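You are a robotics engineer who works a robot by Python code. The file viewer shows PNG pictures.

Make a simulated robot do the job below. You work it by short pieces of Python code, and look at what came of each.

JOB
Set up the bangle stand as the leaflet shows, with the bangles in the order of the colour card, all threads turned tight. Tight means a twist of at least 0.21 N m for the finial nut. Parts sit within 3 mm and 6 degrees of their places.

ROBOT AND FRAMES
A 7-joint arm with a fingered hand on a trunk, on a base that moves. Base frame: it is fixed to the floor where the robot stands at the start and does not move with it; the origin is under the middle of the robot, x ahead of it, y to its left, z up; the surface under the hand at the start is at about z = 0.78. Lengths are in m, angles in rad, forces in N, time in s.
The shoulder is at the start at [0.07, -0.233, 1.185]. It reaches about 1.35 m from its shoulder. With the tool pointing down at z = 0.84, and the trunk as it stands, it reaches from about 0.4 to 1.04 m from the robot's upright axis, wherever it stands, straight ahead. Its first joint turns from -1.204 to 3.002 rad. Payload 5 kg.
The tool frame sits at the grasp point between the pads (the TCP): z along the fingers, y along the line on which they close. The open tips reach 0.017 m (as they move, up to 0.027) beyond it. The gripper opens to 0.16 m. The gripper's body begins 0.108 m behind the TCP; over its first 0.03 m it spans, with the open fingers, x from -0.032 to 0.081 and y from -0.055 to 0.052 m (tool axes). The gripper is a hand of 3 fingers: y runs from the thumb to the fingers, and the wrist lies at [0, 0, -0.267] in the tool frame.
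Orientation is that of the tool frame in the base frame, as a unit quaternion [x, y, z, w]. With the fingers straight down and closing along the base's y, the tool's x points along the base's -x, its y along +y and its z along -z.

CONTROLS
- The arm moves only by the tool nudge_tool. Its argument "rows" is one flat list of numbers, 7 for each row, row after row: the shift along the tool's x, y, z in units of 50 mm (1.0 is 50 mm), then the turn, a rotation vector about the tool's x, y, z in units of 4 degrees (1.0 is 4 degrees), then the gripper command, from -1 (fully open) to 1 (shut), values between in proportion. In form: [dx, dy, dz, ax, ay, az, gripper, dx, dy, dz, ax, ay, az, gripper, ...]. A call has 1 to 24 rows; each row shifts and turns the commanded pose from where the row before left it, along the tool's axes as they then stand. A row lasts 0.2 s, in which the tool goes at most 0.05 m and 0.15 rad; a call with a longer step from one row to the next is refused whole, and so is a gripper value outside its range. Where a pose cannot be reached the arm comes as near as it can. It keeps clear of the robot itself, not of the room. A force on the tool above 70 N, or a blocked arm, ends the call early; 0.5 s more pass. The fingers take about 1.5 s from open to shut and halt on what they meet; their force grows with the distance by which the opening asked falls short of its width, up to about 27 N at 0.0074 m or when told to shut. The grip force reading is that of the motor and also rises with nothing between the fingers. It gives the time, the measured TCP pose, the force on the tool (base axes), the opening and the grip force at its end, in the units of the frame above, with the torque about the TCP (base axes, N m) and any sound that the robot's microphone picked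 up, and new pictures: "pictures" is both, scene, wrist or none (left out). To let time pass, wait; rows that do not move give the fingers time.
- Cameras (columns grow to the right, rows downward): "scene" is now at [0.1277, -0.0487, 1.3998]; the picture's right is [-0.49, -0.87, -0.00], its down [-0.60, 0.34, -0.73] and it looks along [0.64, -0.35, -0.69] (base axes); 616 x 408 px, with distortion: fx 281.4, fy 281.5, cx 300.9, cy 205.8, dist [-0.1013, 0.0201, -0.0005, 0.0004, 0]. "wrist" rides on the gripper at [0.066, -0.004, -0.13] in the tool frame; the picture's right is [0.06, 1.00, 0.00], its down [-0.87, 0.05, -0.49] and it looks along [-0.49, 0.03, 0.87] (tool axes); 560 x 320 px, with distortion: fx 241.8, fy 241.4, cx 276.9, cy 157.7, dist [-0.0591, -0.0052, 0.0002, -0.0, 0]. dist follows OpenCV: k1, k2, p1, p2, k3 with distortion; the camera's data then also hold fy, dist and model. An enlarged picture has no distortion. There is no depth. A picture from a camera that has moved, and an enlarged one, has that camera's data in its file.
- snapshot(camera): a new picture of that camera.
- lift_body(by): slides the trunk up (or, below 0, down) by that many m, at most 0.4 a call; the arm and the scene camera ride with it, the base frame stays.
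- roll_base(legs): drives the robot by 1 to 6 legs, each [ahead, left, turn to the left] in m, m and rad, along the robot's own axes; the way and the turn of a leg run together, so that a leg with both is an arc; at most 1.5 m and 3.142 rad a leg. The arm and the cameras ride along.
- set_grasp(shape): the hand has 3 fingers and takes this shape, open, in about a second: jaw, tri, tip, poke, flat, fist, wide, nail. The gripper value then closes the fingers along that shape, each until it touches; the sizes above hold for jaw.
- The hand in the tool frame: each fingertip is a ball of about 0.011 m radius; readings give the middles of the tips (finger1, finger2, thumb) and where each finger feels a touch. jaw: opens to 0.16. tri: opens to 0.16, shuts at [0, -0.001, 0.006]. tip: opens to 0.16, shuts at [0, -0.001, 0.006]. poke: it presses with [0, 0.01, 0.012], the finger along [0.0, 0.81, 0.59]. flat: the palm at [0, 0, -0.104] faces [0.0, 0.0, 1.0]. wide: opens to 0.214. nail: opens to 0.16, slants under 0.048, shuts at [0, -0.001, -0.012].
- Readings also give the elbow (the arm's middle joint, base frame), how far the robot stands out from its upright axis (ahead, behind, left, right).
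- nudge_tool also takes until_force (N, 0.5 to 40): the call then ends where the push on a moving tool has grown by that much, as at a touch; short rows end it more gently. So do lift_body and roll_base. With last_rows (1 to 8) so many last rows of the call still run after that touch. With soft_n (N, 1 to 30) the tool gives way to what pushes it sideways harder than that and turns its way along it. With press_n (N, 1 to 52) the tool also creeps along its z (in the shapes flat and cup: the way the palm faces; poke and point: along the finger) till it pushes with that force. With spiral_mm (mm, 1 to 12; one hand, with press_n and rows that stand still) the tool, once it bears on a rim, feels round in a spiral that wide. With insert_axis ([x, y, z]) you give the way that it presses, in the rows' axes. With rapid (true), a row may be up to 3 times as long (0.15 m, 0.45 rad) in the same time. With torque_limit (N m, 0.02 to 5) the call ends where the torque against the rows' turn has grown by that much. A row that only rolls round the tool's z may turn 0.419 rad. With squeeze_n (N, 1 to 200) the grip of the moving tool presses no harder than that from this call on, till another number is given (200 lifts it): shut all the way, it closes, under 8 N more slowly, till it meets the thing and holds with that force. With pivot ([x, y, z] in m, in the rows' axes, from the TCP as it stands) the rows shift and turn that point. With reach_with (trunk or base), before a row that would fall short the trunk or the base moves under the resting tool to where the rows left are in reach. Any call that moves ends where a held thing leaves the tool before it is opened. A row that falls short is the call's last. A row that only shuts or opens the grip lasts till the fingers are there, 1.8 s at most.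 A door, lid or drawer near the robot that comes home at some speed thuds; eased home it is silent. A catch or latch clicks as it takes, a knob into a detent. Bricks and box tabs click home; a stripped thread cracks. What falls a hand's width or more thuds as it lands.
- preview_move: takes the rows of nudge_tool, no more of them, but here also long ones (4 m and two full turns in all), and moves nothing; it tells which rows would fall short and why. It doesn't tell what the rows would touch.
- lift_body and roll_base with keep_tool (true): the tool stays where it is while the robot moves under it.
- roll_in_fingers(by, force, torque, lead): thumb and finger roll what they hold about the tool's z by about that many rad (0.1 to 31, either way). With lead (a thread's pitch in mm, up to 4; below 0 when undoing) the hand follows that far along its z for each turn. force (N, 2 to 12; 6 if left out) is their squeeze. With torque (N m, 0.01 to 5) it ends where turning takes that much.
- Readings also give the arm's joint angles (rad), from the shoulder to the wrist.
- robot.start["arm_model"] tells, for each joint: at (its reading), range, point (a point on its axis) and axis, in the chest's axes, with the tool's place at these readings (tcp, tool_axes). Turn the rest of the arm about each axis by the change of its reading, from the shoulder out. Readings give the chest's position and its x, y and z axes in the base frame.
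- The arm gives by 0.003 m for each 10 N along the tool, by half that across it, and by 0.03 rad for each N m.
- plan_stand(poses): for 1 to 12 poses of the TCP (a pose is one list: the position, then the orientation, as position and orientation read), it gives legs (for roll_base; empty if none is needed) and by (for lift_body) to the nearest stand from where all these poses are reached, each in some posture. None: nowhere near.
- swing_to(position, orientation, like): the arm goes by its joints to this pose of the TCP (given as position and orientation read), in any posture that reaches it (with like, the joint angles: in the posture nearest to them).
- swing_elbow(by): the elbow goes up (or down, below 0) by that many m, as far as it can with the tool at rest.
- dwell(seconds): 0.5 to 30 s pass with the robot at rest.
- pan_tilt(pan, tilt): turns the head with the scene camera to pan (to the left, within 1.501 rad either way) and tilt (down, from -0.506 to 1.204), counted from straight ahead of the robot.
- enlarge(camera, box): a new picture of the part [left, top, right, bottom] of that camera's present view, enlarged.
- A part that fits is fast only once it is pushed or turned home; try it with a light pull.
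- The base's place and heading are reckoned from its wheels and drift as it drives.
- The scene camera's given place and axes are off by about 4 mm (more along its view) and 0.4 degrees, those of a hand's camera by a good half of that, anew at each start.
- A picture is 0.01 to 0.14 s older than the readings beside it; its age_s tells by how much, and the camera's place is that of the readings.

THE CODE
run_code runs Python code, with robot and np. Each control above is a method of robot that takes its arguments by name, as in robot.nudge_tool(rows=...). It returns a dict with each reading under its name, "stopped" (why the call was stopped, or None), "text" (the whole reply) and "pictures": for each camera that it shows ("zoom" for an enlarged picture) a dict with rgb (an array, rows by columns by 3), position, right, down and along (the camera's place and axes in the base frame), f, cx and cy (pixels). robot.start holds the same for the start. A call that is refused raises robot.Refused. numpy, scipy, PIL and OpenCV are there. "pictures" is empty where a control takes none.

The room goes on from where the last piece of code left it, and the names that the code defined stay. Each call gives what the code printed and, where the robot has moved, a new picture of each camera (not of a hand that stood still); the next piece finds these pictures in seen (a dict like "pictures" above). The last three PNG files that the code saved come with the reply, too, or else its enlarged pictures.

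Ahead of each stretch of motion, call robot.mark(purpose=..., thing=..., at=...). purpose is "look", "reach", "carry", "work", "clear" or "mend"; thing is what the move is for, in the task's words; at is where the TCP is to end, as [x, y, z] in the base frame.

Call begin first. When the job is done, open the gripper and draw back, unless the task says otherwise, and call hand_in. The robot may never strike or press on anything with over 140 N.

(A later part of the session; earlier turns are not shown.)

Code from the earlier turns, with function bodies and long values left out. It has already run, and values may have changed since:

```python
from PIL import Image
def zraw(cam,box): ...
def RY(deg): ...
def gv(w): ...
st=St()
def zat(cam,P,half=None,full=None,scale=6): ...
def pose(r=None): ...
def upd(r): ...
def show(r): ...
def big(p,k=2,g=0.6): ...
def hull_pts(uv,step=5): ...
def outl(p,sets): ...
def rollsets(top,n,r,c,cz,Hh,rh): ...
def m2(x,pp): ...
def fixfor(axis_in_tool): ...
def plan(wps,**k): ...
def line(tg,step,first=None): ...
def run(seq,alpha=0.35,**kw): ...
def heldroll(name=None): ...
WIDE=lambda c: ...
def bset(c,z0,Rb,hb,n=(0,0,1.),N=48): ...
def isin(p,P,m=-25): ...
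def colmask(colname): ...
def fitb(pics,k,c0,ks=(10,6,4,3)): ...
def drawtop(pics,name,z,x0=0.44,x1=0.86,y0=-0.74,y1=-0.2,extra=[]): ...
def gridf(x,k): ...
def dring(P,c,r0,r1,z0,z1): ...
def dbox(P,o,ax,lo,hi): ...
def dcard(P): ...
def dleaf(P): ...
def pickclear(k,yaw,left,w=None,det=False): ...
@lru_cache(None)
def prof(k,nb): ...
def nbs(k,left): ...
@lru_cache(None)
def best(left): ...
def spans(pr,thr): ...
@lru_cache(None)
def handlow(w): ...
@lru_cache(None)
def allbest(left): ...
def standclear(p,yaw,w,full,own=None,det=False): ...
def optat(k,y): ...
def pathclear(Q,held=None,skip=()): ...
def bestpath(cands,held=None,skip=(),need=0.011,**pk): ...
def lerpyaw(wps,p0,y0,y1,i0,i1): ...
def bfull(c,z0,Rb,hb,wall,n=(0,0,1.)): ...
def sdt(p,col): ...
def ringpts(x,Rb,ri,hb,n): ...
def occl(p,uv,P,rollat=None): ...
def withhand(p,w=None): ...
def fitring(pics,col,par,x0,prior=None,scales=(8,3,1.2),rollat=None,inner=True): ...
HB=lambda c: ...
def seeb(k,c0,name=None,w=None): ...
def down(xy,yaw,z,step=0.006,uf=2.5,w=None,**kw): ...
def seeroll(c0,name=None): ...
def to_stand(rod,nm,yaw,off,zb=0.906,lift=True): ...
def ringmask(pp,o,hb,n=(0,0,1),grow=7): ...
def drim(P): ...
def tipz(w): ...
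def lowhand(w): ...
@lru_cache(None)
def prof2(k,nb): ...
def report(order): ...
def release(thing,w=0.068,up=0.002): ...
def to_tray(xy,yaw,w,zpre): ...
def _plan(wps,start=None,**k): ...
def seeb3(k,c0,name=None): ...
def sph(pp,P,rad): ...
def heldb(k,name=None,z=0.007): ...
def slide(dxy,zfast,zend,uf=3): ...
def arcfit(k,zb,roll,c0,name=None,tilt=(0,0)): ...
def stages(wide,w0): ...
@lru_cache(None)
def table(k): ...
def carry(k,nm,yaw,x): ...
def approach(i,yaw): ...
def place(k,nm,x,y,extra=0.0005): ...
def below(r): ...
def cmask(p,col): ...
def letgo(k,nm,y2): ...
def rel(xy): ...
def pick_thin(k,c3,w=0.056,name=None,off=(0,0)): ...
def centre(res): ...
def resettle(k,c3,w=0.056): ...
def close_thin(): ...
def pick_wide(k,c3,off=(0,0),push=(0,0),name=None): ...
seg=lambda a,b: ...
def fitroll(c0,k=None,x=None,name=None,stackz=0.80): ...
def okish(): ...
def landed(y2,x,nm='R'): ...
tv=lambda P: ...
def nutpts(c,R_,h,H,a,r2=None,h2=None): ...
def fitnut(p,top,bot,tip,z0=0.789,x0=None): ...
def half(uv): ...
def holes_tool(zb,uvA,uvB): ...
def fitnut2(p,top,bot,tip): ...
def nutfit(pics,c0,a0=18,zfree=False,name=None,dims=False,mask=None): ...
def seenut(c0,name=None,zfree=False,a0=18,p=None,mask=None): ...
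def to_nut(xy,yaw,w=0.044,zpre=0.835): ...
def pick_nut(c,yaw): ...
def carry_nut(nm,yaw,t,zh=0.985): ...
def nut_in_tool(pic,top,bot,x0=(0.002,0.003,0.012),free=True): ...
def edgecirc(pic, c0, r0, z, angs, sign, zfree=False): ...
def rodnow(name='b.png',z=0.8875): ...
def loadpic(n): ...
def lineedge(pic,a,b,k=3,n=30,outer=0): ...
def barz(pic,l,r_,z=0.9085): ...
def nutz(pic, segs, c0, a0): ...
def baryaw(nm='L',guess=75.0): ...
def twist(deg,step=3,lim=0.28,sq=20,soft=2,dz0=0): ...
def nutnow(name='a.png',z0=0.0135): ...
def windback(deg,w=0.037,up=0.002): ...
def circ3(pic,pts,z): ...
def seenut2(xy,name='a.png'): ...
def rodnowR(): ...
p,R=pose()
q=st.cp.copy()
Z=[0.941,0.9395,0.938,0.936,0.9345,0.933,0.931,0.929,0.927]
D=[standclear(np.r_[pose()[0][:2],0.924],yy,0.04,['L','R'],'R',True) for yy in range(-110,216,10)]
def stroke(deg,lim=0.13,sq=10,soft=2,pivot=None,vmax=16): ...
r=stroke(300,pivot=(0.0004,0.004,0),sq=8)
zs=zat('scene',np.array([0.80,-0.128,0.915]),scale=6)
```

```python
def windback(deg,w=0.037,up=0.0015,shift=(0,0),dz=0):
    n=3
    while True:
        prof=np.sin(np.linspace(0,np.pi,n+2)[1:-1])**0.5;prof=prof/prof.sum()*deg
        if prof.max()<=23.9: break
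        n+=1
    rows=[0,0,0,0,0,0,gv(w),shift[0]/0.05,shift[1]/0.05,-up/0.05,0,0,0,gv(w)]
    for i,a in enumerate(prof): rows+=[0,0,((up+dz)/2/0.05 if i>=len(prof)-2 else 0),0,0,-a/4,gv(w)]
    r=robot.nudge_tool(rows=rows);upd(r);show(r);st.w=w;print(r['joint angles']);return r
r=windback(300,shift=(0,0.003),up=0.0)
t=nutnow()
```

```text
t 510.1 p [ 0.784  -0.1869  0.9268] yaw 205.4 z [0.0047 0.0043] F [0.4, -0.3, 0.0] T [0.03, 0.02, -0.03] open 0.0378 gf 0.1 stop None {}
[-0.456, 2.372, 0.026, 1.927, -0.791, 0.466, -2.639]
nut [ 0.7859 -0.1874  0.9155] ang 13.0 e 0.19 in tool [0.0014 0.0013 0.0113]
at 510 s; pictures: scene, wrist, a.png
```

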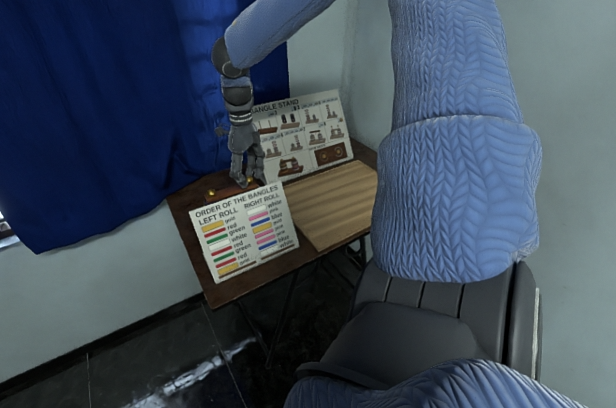

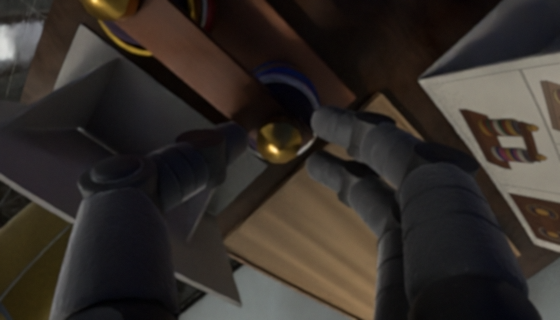

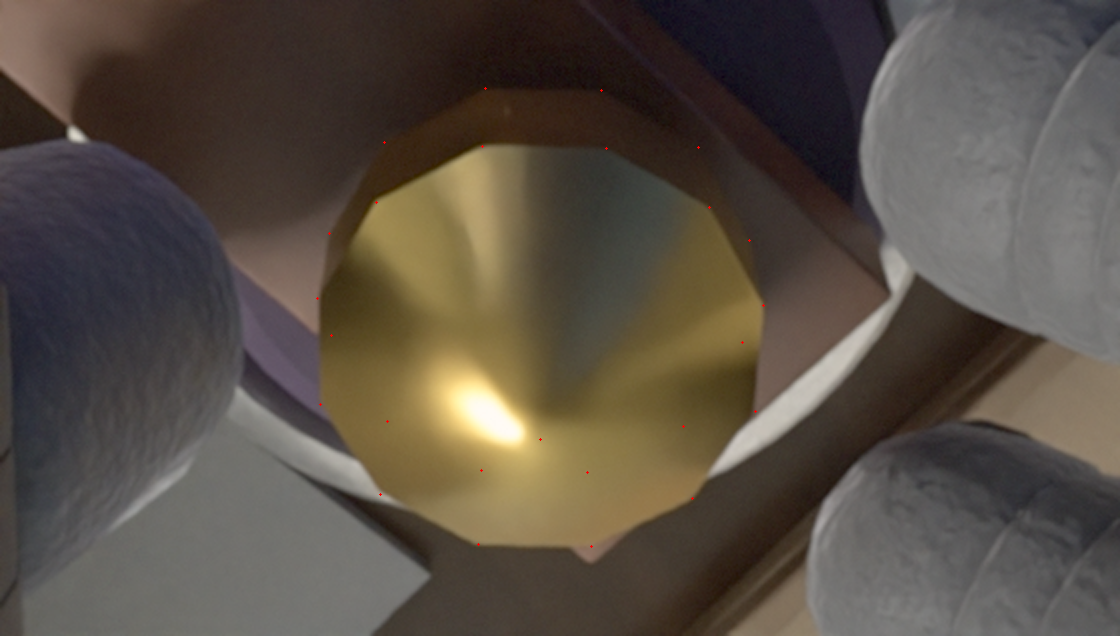

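```python
def regrip(t,zt=0.0128,sq=10):
    d=np.r_[(t[:2]-[0.0018,0.0018])*0.6,t[2]-zt];d[:2]*=np.linalg.norm(d[:2])>0.0007;print('shift',d)
    r=robot.nudge_tool(rows=[*(d/0.05),0,0,0,1],squeeze_n=sq);upd(r);show(r);st.w=0
    if r['grasp_force']<4: r=robot.nudge_tool(rows=[0,0,0,0,0,0,1],squeeze_n=sq);upd(r);show(r)
    return r
r=regrip(t)
r=stroke(300)
zs=zat('scene',np.array([0.80,-0.128,0.915]),scale=6);Image.fromarray(big(zs,2,0.6)).save('c.png')
if not r['stopped']:
    r=windback(300,up=0.001);t=nutnow()
```

```text
shift [-0.     -0.     -0.0015]
t 510.8 p [ 0.7842 -0.186   0.9297] yaw 205.2 z [0.0044 0.0036] F [-0.6, 0.6, 0.4] T [0.03, 0.02, -0.02] open 0.0271 gf 0.1 stop None {'touch': [None, None, [-0.0006, -0.0136, 0.0049]]}
t 511.8 p [ 0.7844 -0.1861  0.9294] yaw 205.2 z [0.0043 0.0032] F [-0.6, -1.1, -0.3] T [0.01, -0.01, 0.0] open 0.02 gf 9.6 stop None {'mean force': [0.47, -1.13, 0.22], 'touch': [[0.0095, 0.0111, 0.0059], [-0.0096, 0.0099, 0.0062], [-0.0002, -0.0139, 0.0048]]}
t 516.8 p [ 0.7838 -0.1862  0.9283] yaw 265.1 z [0.0005 0.0024] F [0.0, -2.8, 0.5] T [-0.03, -0.01, 0.03] open 0.0186 gf 9.7 stop None {'touch': [[0.0098, 0.0097, 0.0057], [-0.0086, 0.0108, 0.0063], [0.0001, -0.0141, 0.0052]]}
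[[0.0143, 0.015, 0.0061], [-0.0147, 0.016, 0.006], [0.0003, -0.0234, 0.0039]] 2.466
t 521.8 p [ 0.7809 -0.1863  0.9288] yaw 205.4 z [0.0019 0.0053] F [0.6, 0.3, -0.6] T [0.01, -0.01, -0.01] open 0.0381 gf 0.0 stop None {}
[-0.454, 2.374, 0.024, 1.927, -0.792, 0.469, -2.642]
nut [ 0.7841 -0.1867  0.916 ] ang 19.9 e 0.24 in tool [0.0027 0.0018 0.0128]
at 522 s; pictures: scene, wrist, b.png, c.png, a.png
```

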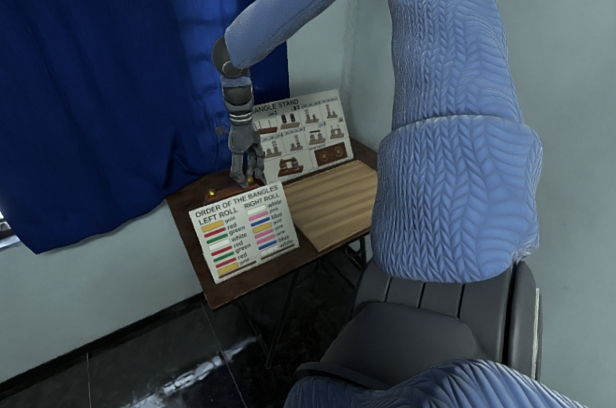

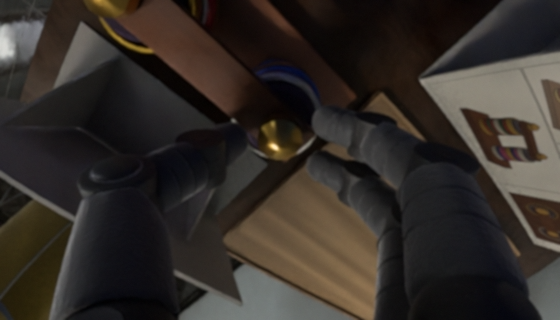

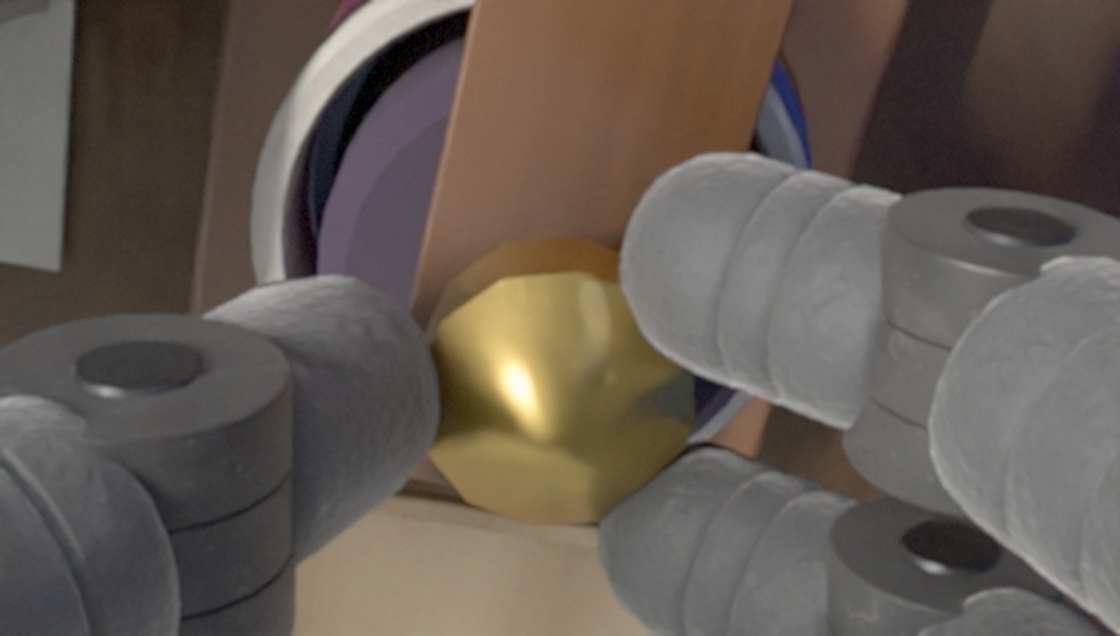

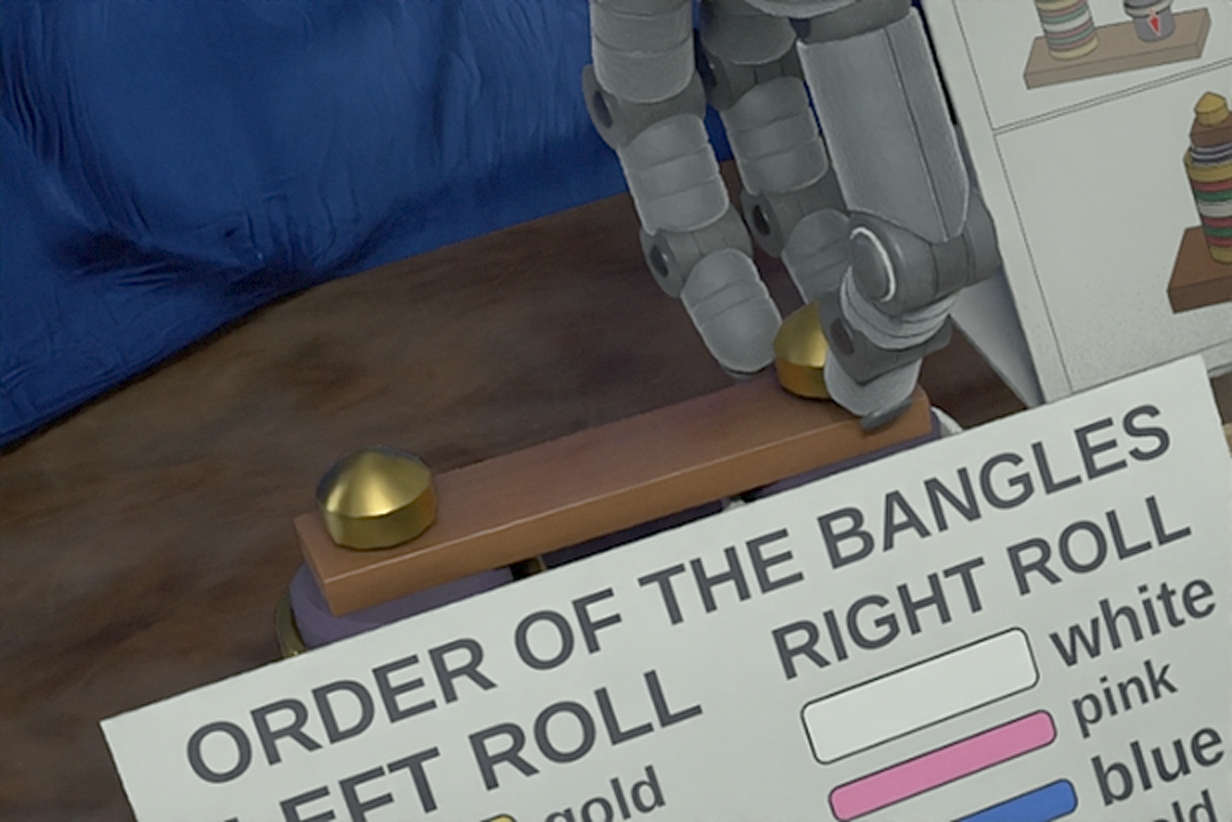

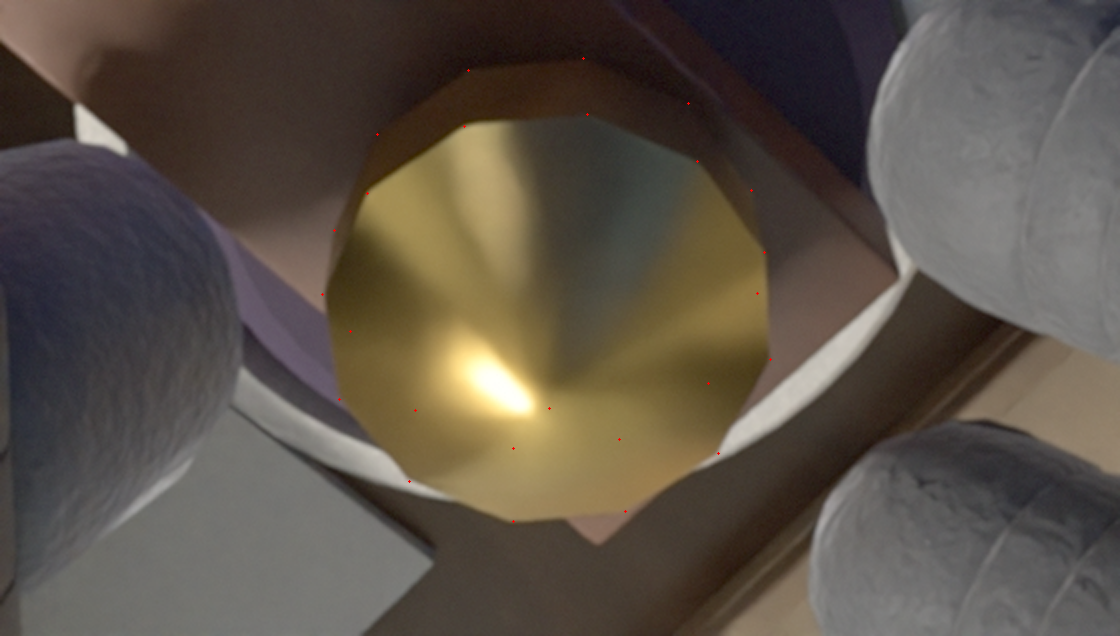

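```python
def regrip(t,zt=0.0128,sq=10):
    d=np.r_[(t[:2]-[0.0018,0.0018])*0.6,t[2]-zt];d[:2]*=np.linalg.norm(d[:2])>0.0007;d[2]*=abs(d[2])>0.0004;print('shift',d)
    rows=([*(d/0.05),0,0,0,1] if np.any(d) else [])+[0,0,0,0,0,0,1]
    r=robot.nudge_tool(rows=rows,squeeze_n=sq);upd(r);show(r);st.w=0
    if r['grasp_force']<4: r=robot.nudge_tool(rows=[0,0,0,0,0,0,1],squeeze_n=sq);upd(r);show(r)
    return r
r=regrip(t)
r=stroke(300)
zs=zat('scene',np.array([0.80,-0.128,0.915]),scale=6);Image.fromarray(big(zs,2,0.6)).save('c.png')
if not r['stopped']:
    r=windback(300,up=0.001);t=nutnow()
```

```text
shift [ 0. -0. -0.]
t 523.3 p [ 0.7837 -0.186   0.9277] yaw 205.2 z [0.0048 0.0046] F [-0.2, -0.6, 0.0] T [-0.01, 0.01, -0.05] open 0.0193 gf 7.3 stop None {'mean force': [-0.02, -0.32, 0.12], 'touch': [[0.0098, 0.0099, 0.0062], [-0.0078, 0.0108, 0.005], [0.0011, -0.0139, 0.0056]]}
t 528.2 p [ 0.7851 -0.1874  0.927 ] yaw 265.2 z [0.0062 0.0028] F [-0.1, -3.4, 0.4] T [-0.01, 0.03, 0.04] open 0.0187 gf 10.0 stop None {'touch': [[0.01, 0.0097, 0.0056], [-0.0091, 0.0107, 0.0047], [-0.0011, -0.0146, 0.0058]]}
[[0.0152, 0.0158, 0.0053], [-0.0153, 0.0152, 0.0063], [-0.0003, -0.0242, 0.0041]] 2.466
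t 533.2 p [ 0.7852 -0.1858  0.9278] yaw 205.7 z [0.001  0.0056] F [-0.2, -0.8, 1.0] T [-0.02, -0.01, 0.0] open 0.0383 gf 0.1 stop None {}
[-0.459, 2.377, 0.024, 1.923, -0.785, 0.476, -2.644]
nut [ 0.7868 -0.1873  0.9147] ang 25.3 e 0.25 in tool [0.0007 0.0022 0.0131]
at 533 s; pictures: scene, wrist, b.png, c.png, a.png
```

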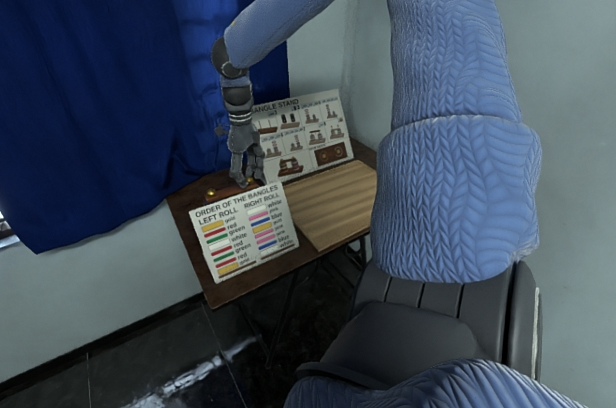

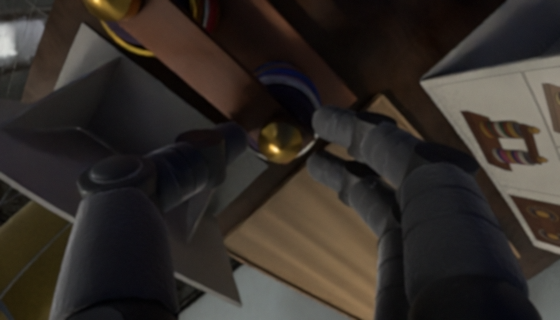

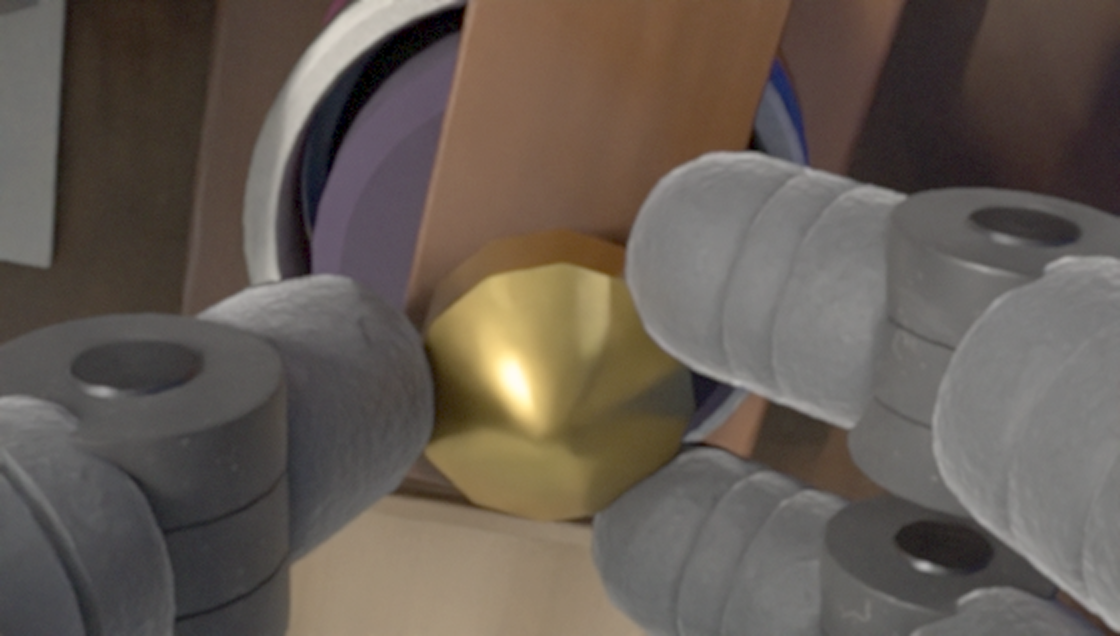

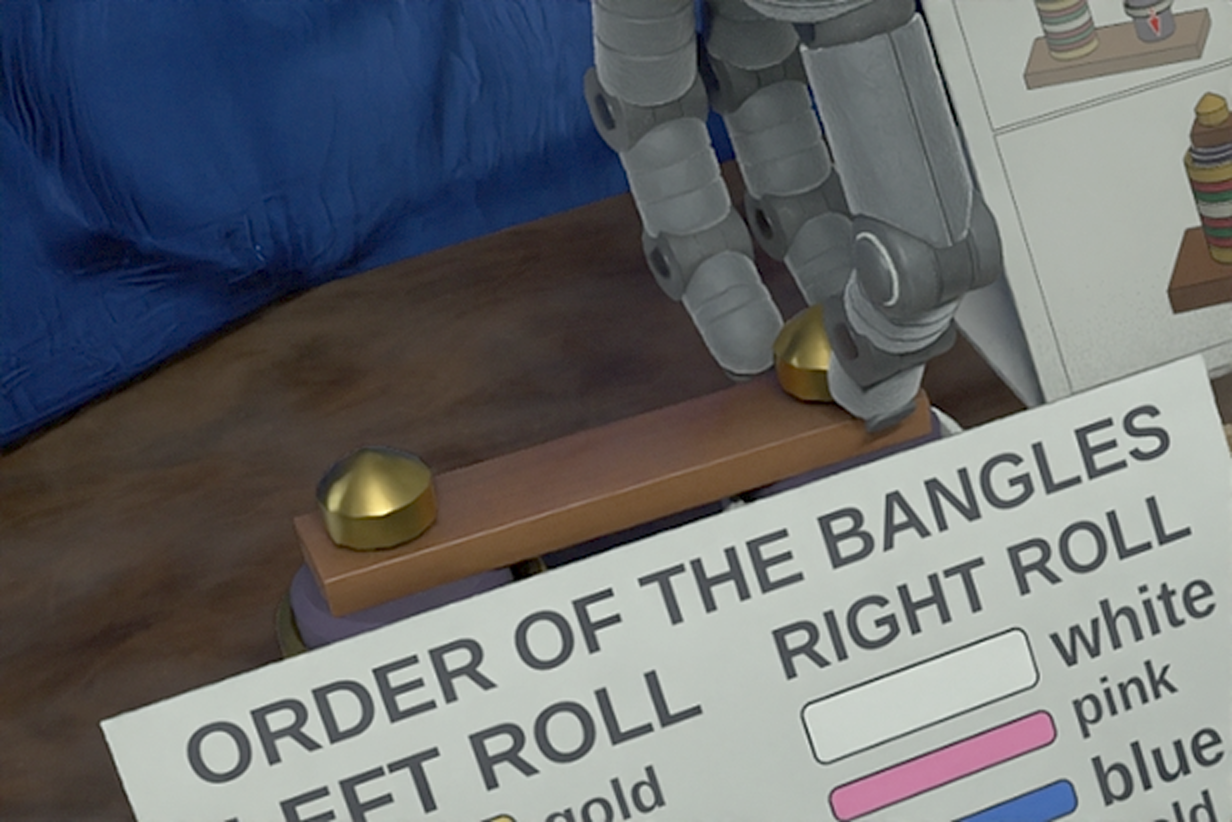

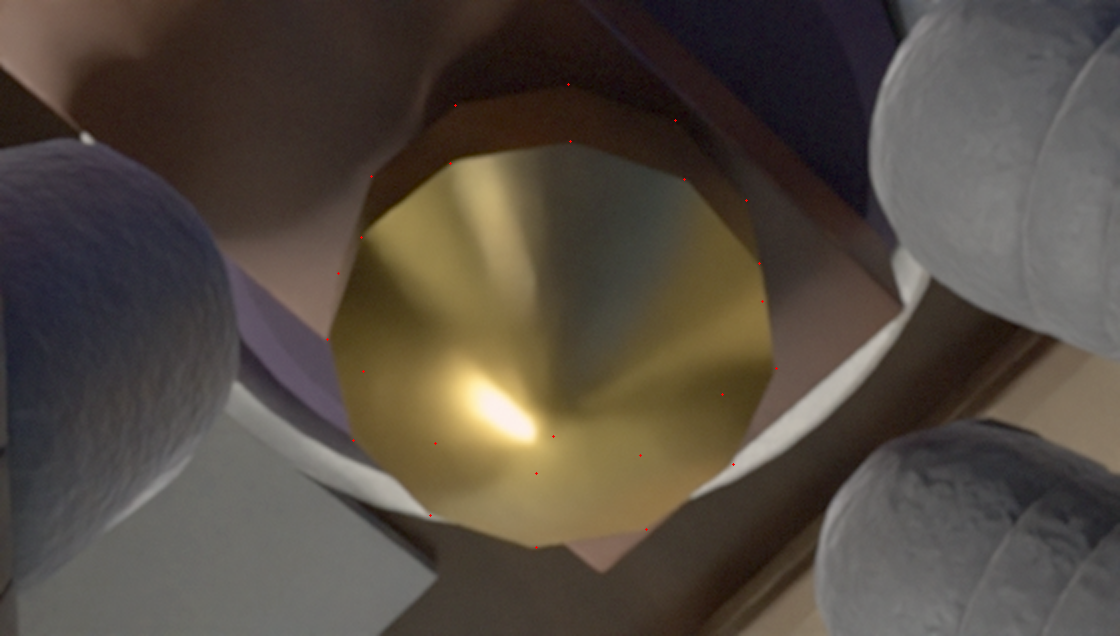

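```python
r=regrip(t,zt=0.013)
r=stroke(300)
zs=zat('scene',np.array([0.80,-0.128,0.915]),scale=6);Image.fromarray(big(zs,2,0.6)).save('c.png')
if not r['stopped'] and r['ft_torque'][2]<0.08:
    r=windback(300,up=0.001);t=nutnow()
```

```text
shift [-0.  0.  0.]
t 535.3 p [ 0.7845 -0.1858  0.9281] yaw 205.5 z [0.0013 0.008 ] F [0.3, 1.9, -0.1] T [0.07, 0.0, 0.04] open 0.0182 gf 9.6 stop None {'mean force': [-0.09, 0.5, 0.0], 'touch': [[0.0093, 0.0108, 0.006], [-0.0097, 0.0102, 0.0059], [0.0, -0.0127, 0.0061]]}
t 540.3 p [ 0.7832 -0.1848  0.9273] yaw 265.6 z [0.0029 0.0029] F [-0.9, 1.9, 0.5] T [0.0, 0.01, 0.03] open 0.0172 gf 9.6 stop None {'touch': [[0.0109, 0.0101, 0.0065], [-0.0083, 0.0121, 0.0055], [-0.0012, -0.0132, 0.0065]]}
[[0.0149, 0.0176, 0.0061], [-0.0146, 0.0172, 0.0056], [0.0005, -0.0219, 0.0054]] 2.461
t 545.5 p [ 0.7837 -0.1866  0.9266] yaw 205.7 z [0.0021 0.0054] F [0.1, 0.4, -0.8] T [0.0, -0.01, 0.0] open 0.0365 gf 0.1 stop None {}
[-0.457, 2.374, 0.024, 1.927, -0.787, 0.469, -2.644]
nut [ 0.7868 -0.1872  0.9134] ang 1.8 e 0.20 in tool [0.0025 0.0019 0.0132]
at 546 s; pictures: scene, wrist, b.png, c.png, a.png
```

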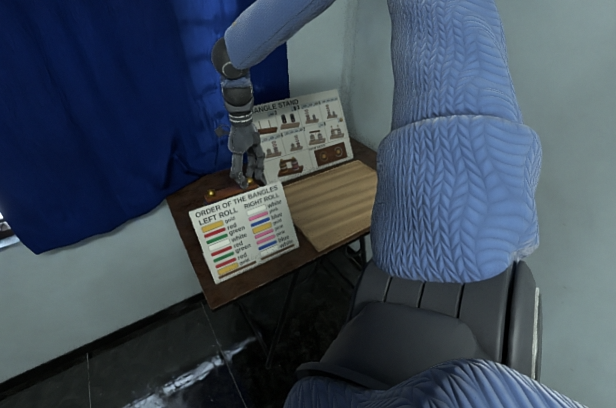

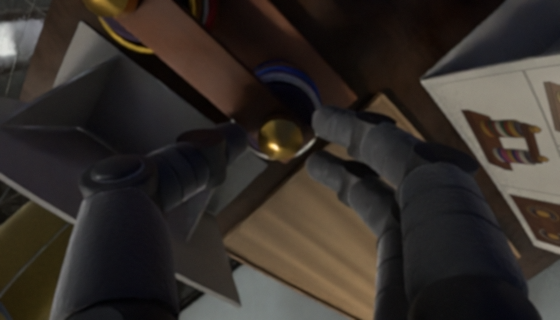

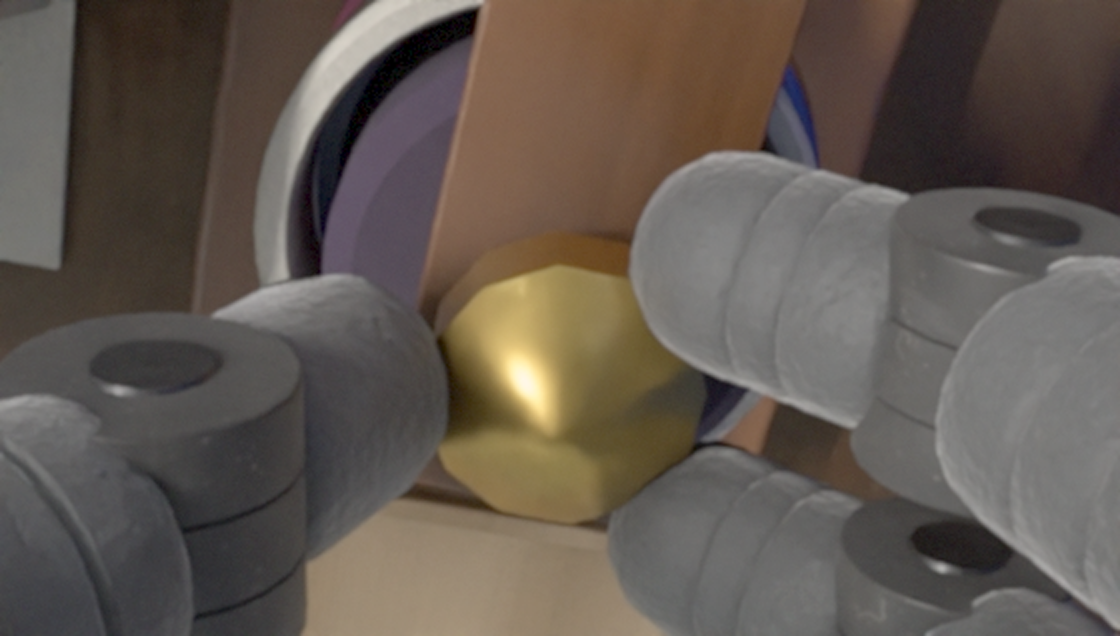

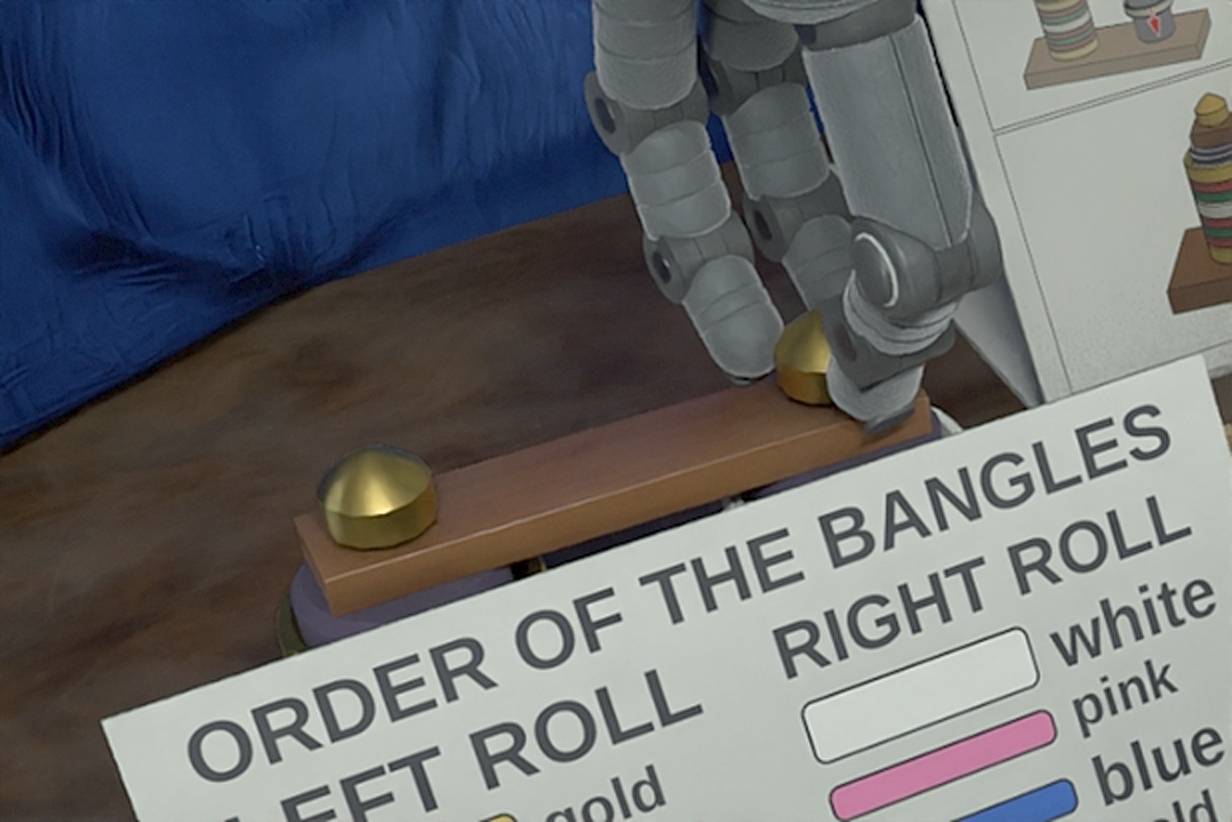

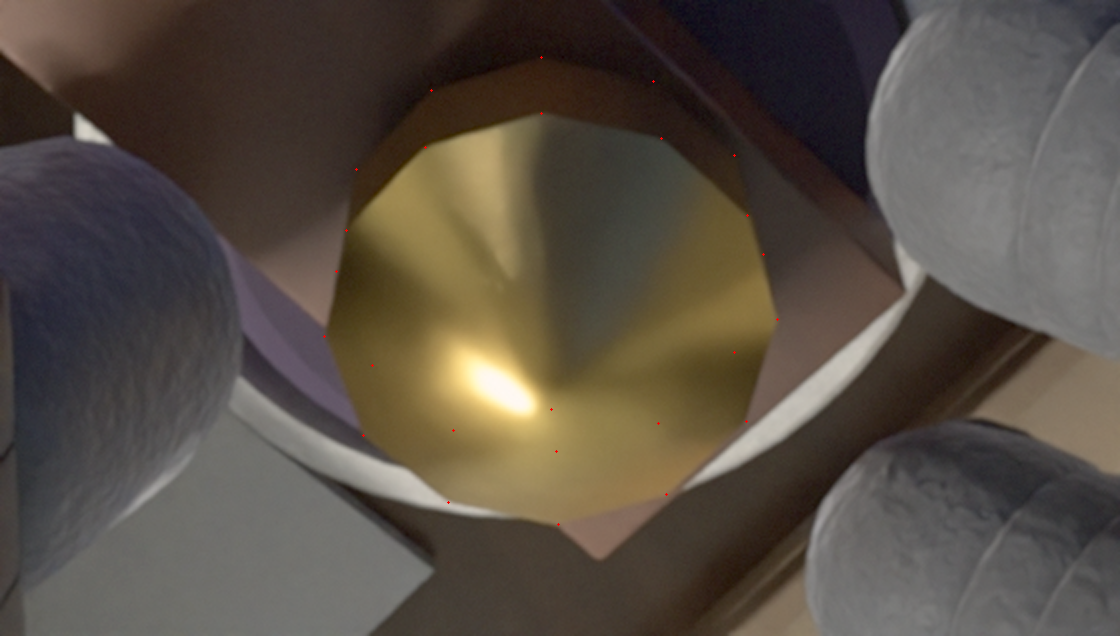

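```python
r=regrip(t,zt=0.013)
r=stroke(250,vmax=12,lim=0.12)
zs=zat('scene',np.array([0.80,-0.128,0.915]),scale=6);Image.fromarray(big(zs,2,0.6)).save('c.png')
```

```text
shift [0. 0. 0.]
t 546.8 p [ 0.7838 -0.1867  0.9266] yaw 205.6 z [0.002  0.0054] F [-0.2, -1.5, 0.4] T [0.02, 0.0, 0.0] open 0.0181 gf 7.4 stop None {'mean force': [-0.19, -0.12, 0.25], 'touch': [[0.0102, 0.0108, 0.0058], [-0.0093, 0.0103, 0.0065], [0.0025, -0.0136, 0.0066]]}
t 551.9 p [ 0.7856 -0.1883  0.9263] yaw 315.5 z [0.0031 0.0022] F [1.4, -3.3, 0.3] T [-0.03, 0.01, 0.03] open 0.0166 gf 10.4 stop None {'touch': [[0.0107, 0.0107, 0.0062], [-0.008, 0.009, 0.0065], [0.0, -0.0146, 0.006]]}
[[0.015, 0.0171, 0.0069], [-0.0154, 0.0143, 0.0061], [0.0006, -0.0238, 0.0058]] 1.597
at 552 s; pictures: scene, wrist, b.png, c.png
```

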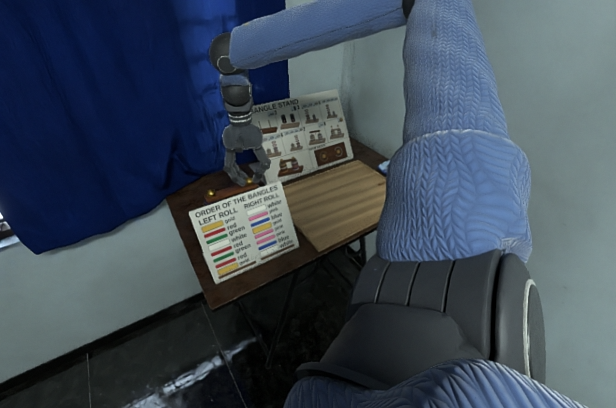

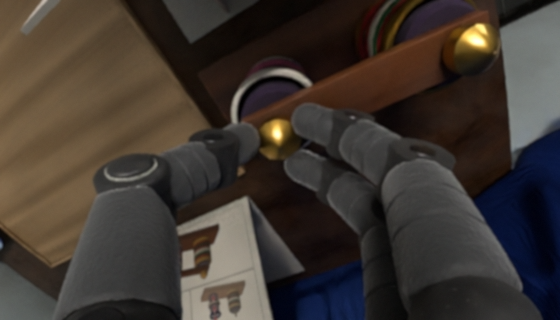

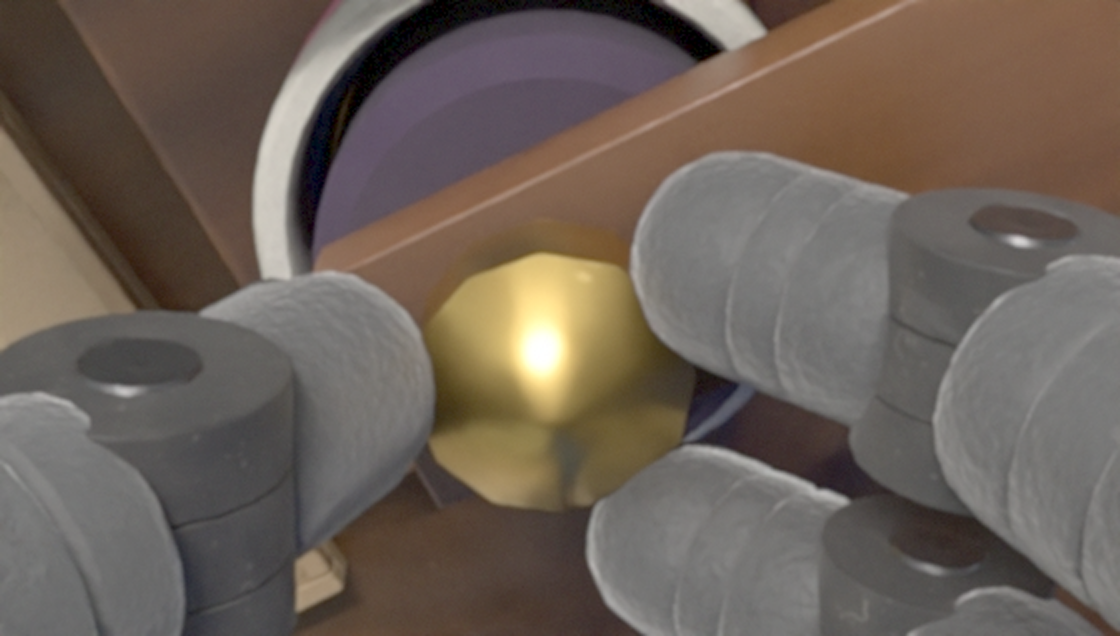

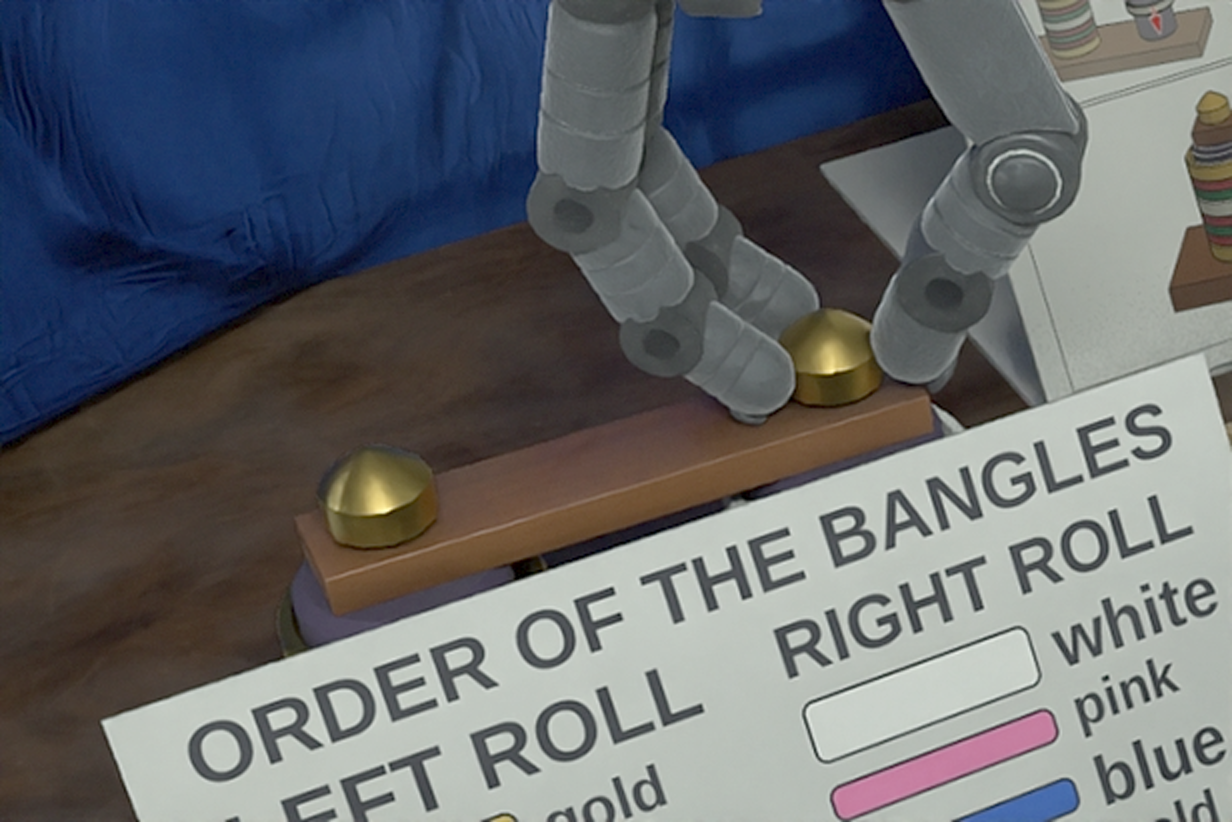

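```python
r,zq1=twist(72,step=6,lim=0.12,sq=14,dz0=0.0006);print(r['joint angles'])
zs=zat('scene',np.array([0.80,-0.128,0.915]),scale=6);Image.fromarray(big(zs,2,0.6)).save('c.png')
```

```text
t 554.7 p [ 0.7833 -0.1864  0.9273] yaw 243.8 z [0.0009 0.0073] F [-1.2, 1.5, 0.0] T [0.0, 0.03, 0.12] open 0.0179 gf 13.9 stop None {'touch': [[0.0093, 0.0099, 0.0064], [-0.009, 0.0098, 0.0067], [0.0001, -0.0132, 0.0065]]}
[[0.0153, 0.0161, 0.0062], [-0.0153, 0.0158, 0.0062], [0.0008, -0.0224, 0.0043]]
[-0.625, 2.054, 0.51, 1.881, -1.279, 0.312, 2.834]
at 555 s; pictures: scene, wrist, a.png, c.png
```

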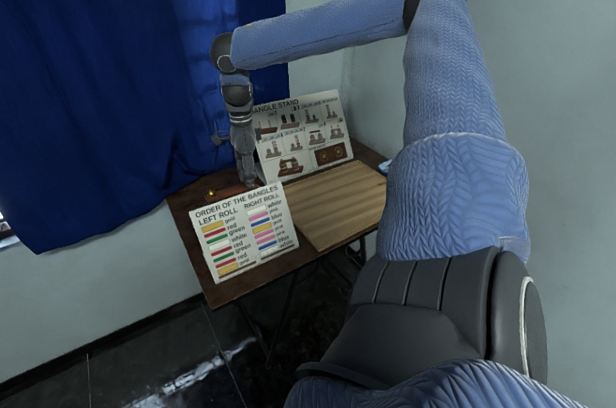

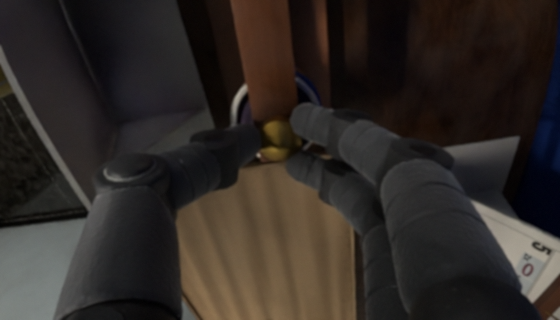

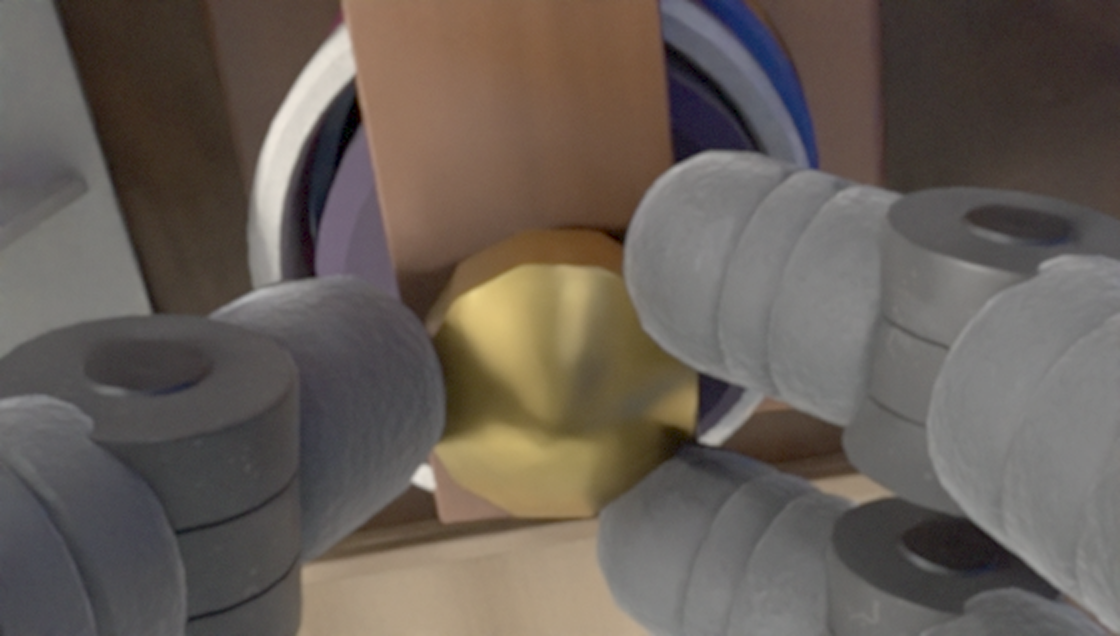

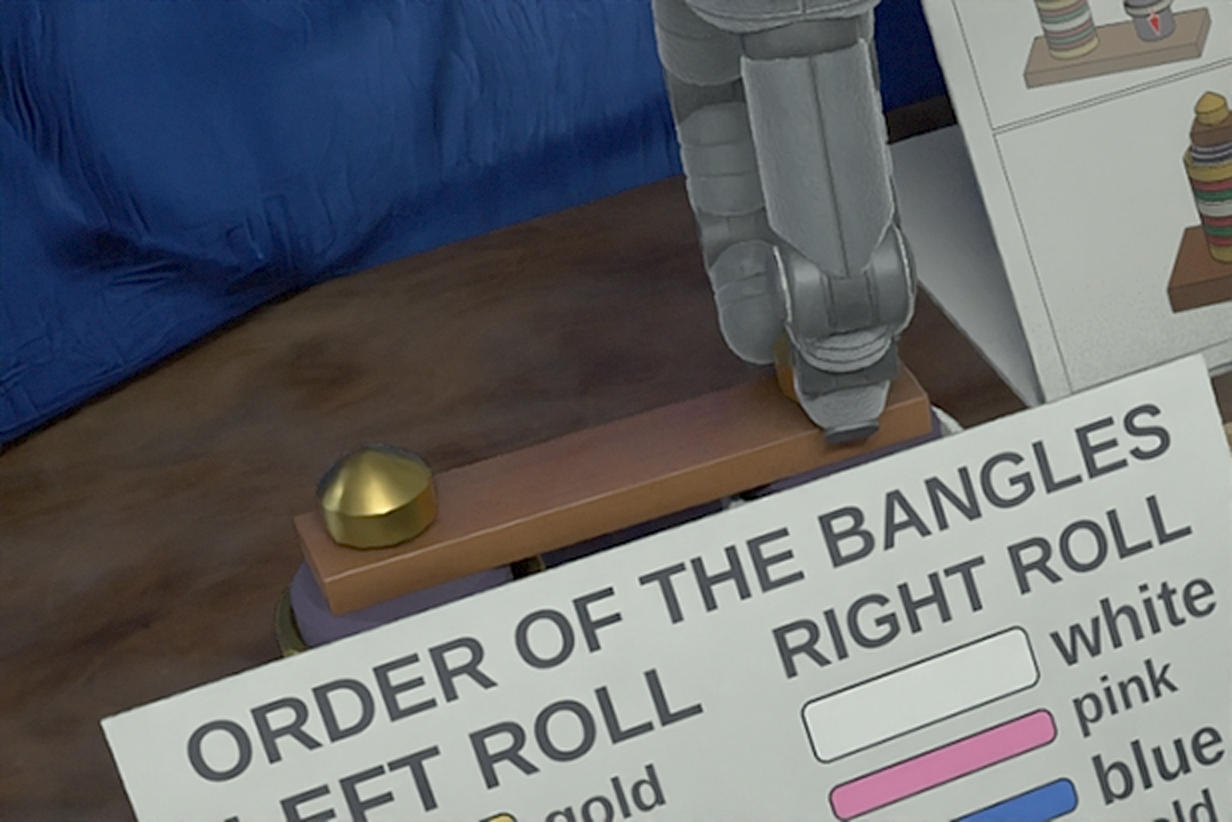

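```python
st.yawhint=-26
r=windback(90,up=0.0005,dz=0.0005);t=nutnow()
r=regrip(t,zt=0.0128,sq=25)
if r['grasp_force']<18: r=robot.nudge_tool(rows=[0,0,0,0,0,0,1],squeeze_n=25);upd(r);show(r)
print(r['fingertips'])
zq0=zraw('wrist',[195,80,365,180]);Image.fromarray(big(zq0,2,0.55)).save('b.png')
```

```text
t 557.4 p [ 0.7843 -0.1872  0.9236] yaw -26.4 z [-0.0002  0.0051] F [0.5, -0.4, 1.2] T [0.0, -0.03, -0.02] open 0.0375 gf 0.0 stop None {}
[-0.524, 2.171, 0.288, 1.897, -1.101, 0.38, 1.311]
nut [ 0.7841 -0.1835  0.9117] ang 21.5 e 0.19 in tool [0.0018 0.0032 0.012 ]
shift [-0.      0.0008 -0.0008]
t 558.3 p [ 0.7834 -0.1859  0.9266] yaw -26.5 z [0.0004 0.005 ] F [0.5, 1.5, -0.9] T [0.01, -0.01, 0.02] open 0.018 gf 0.3 stop None {'touch': [[0.0088, 0.0117, 0.005], [-0.0091, 0.0123, 0.0059], [-0.0006, -0.0131, 0.0062]]}
t 559.7 p [ 0.7834 -0.1868  0.9262] yaw -26.5 z [-0.0018  0.0024] F [-1.2, -3.7, 0.4] T [-0.06, 0.02, 0.02] open 0.0162 gf 25.4 stop None {'mean force': [-0.4, -0.97, 0.19], 'touch': [[0.0097, 0.0098, 0.0057], [-0.009, 0.0107, 0.0062], [0.0006, -0.0132, 0.0071]]}
[[0.0153, 0.0158, 0.0058], [-0.0154, 0.0173, 0.0066], [-0.0001, -0.0216, 0.0055]]
at 560 s; pictures: scene, wrist, a.png, b.png
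```

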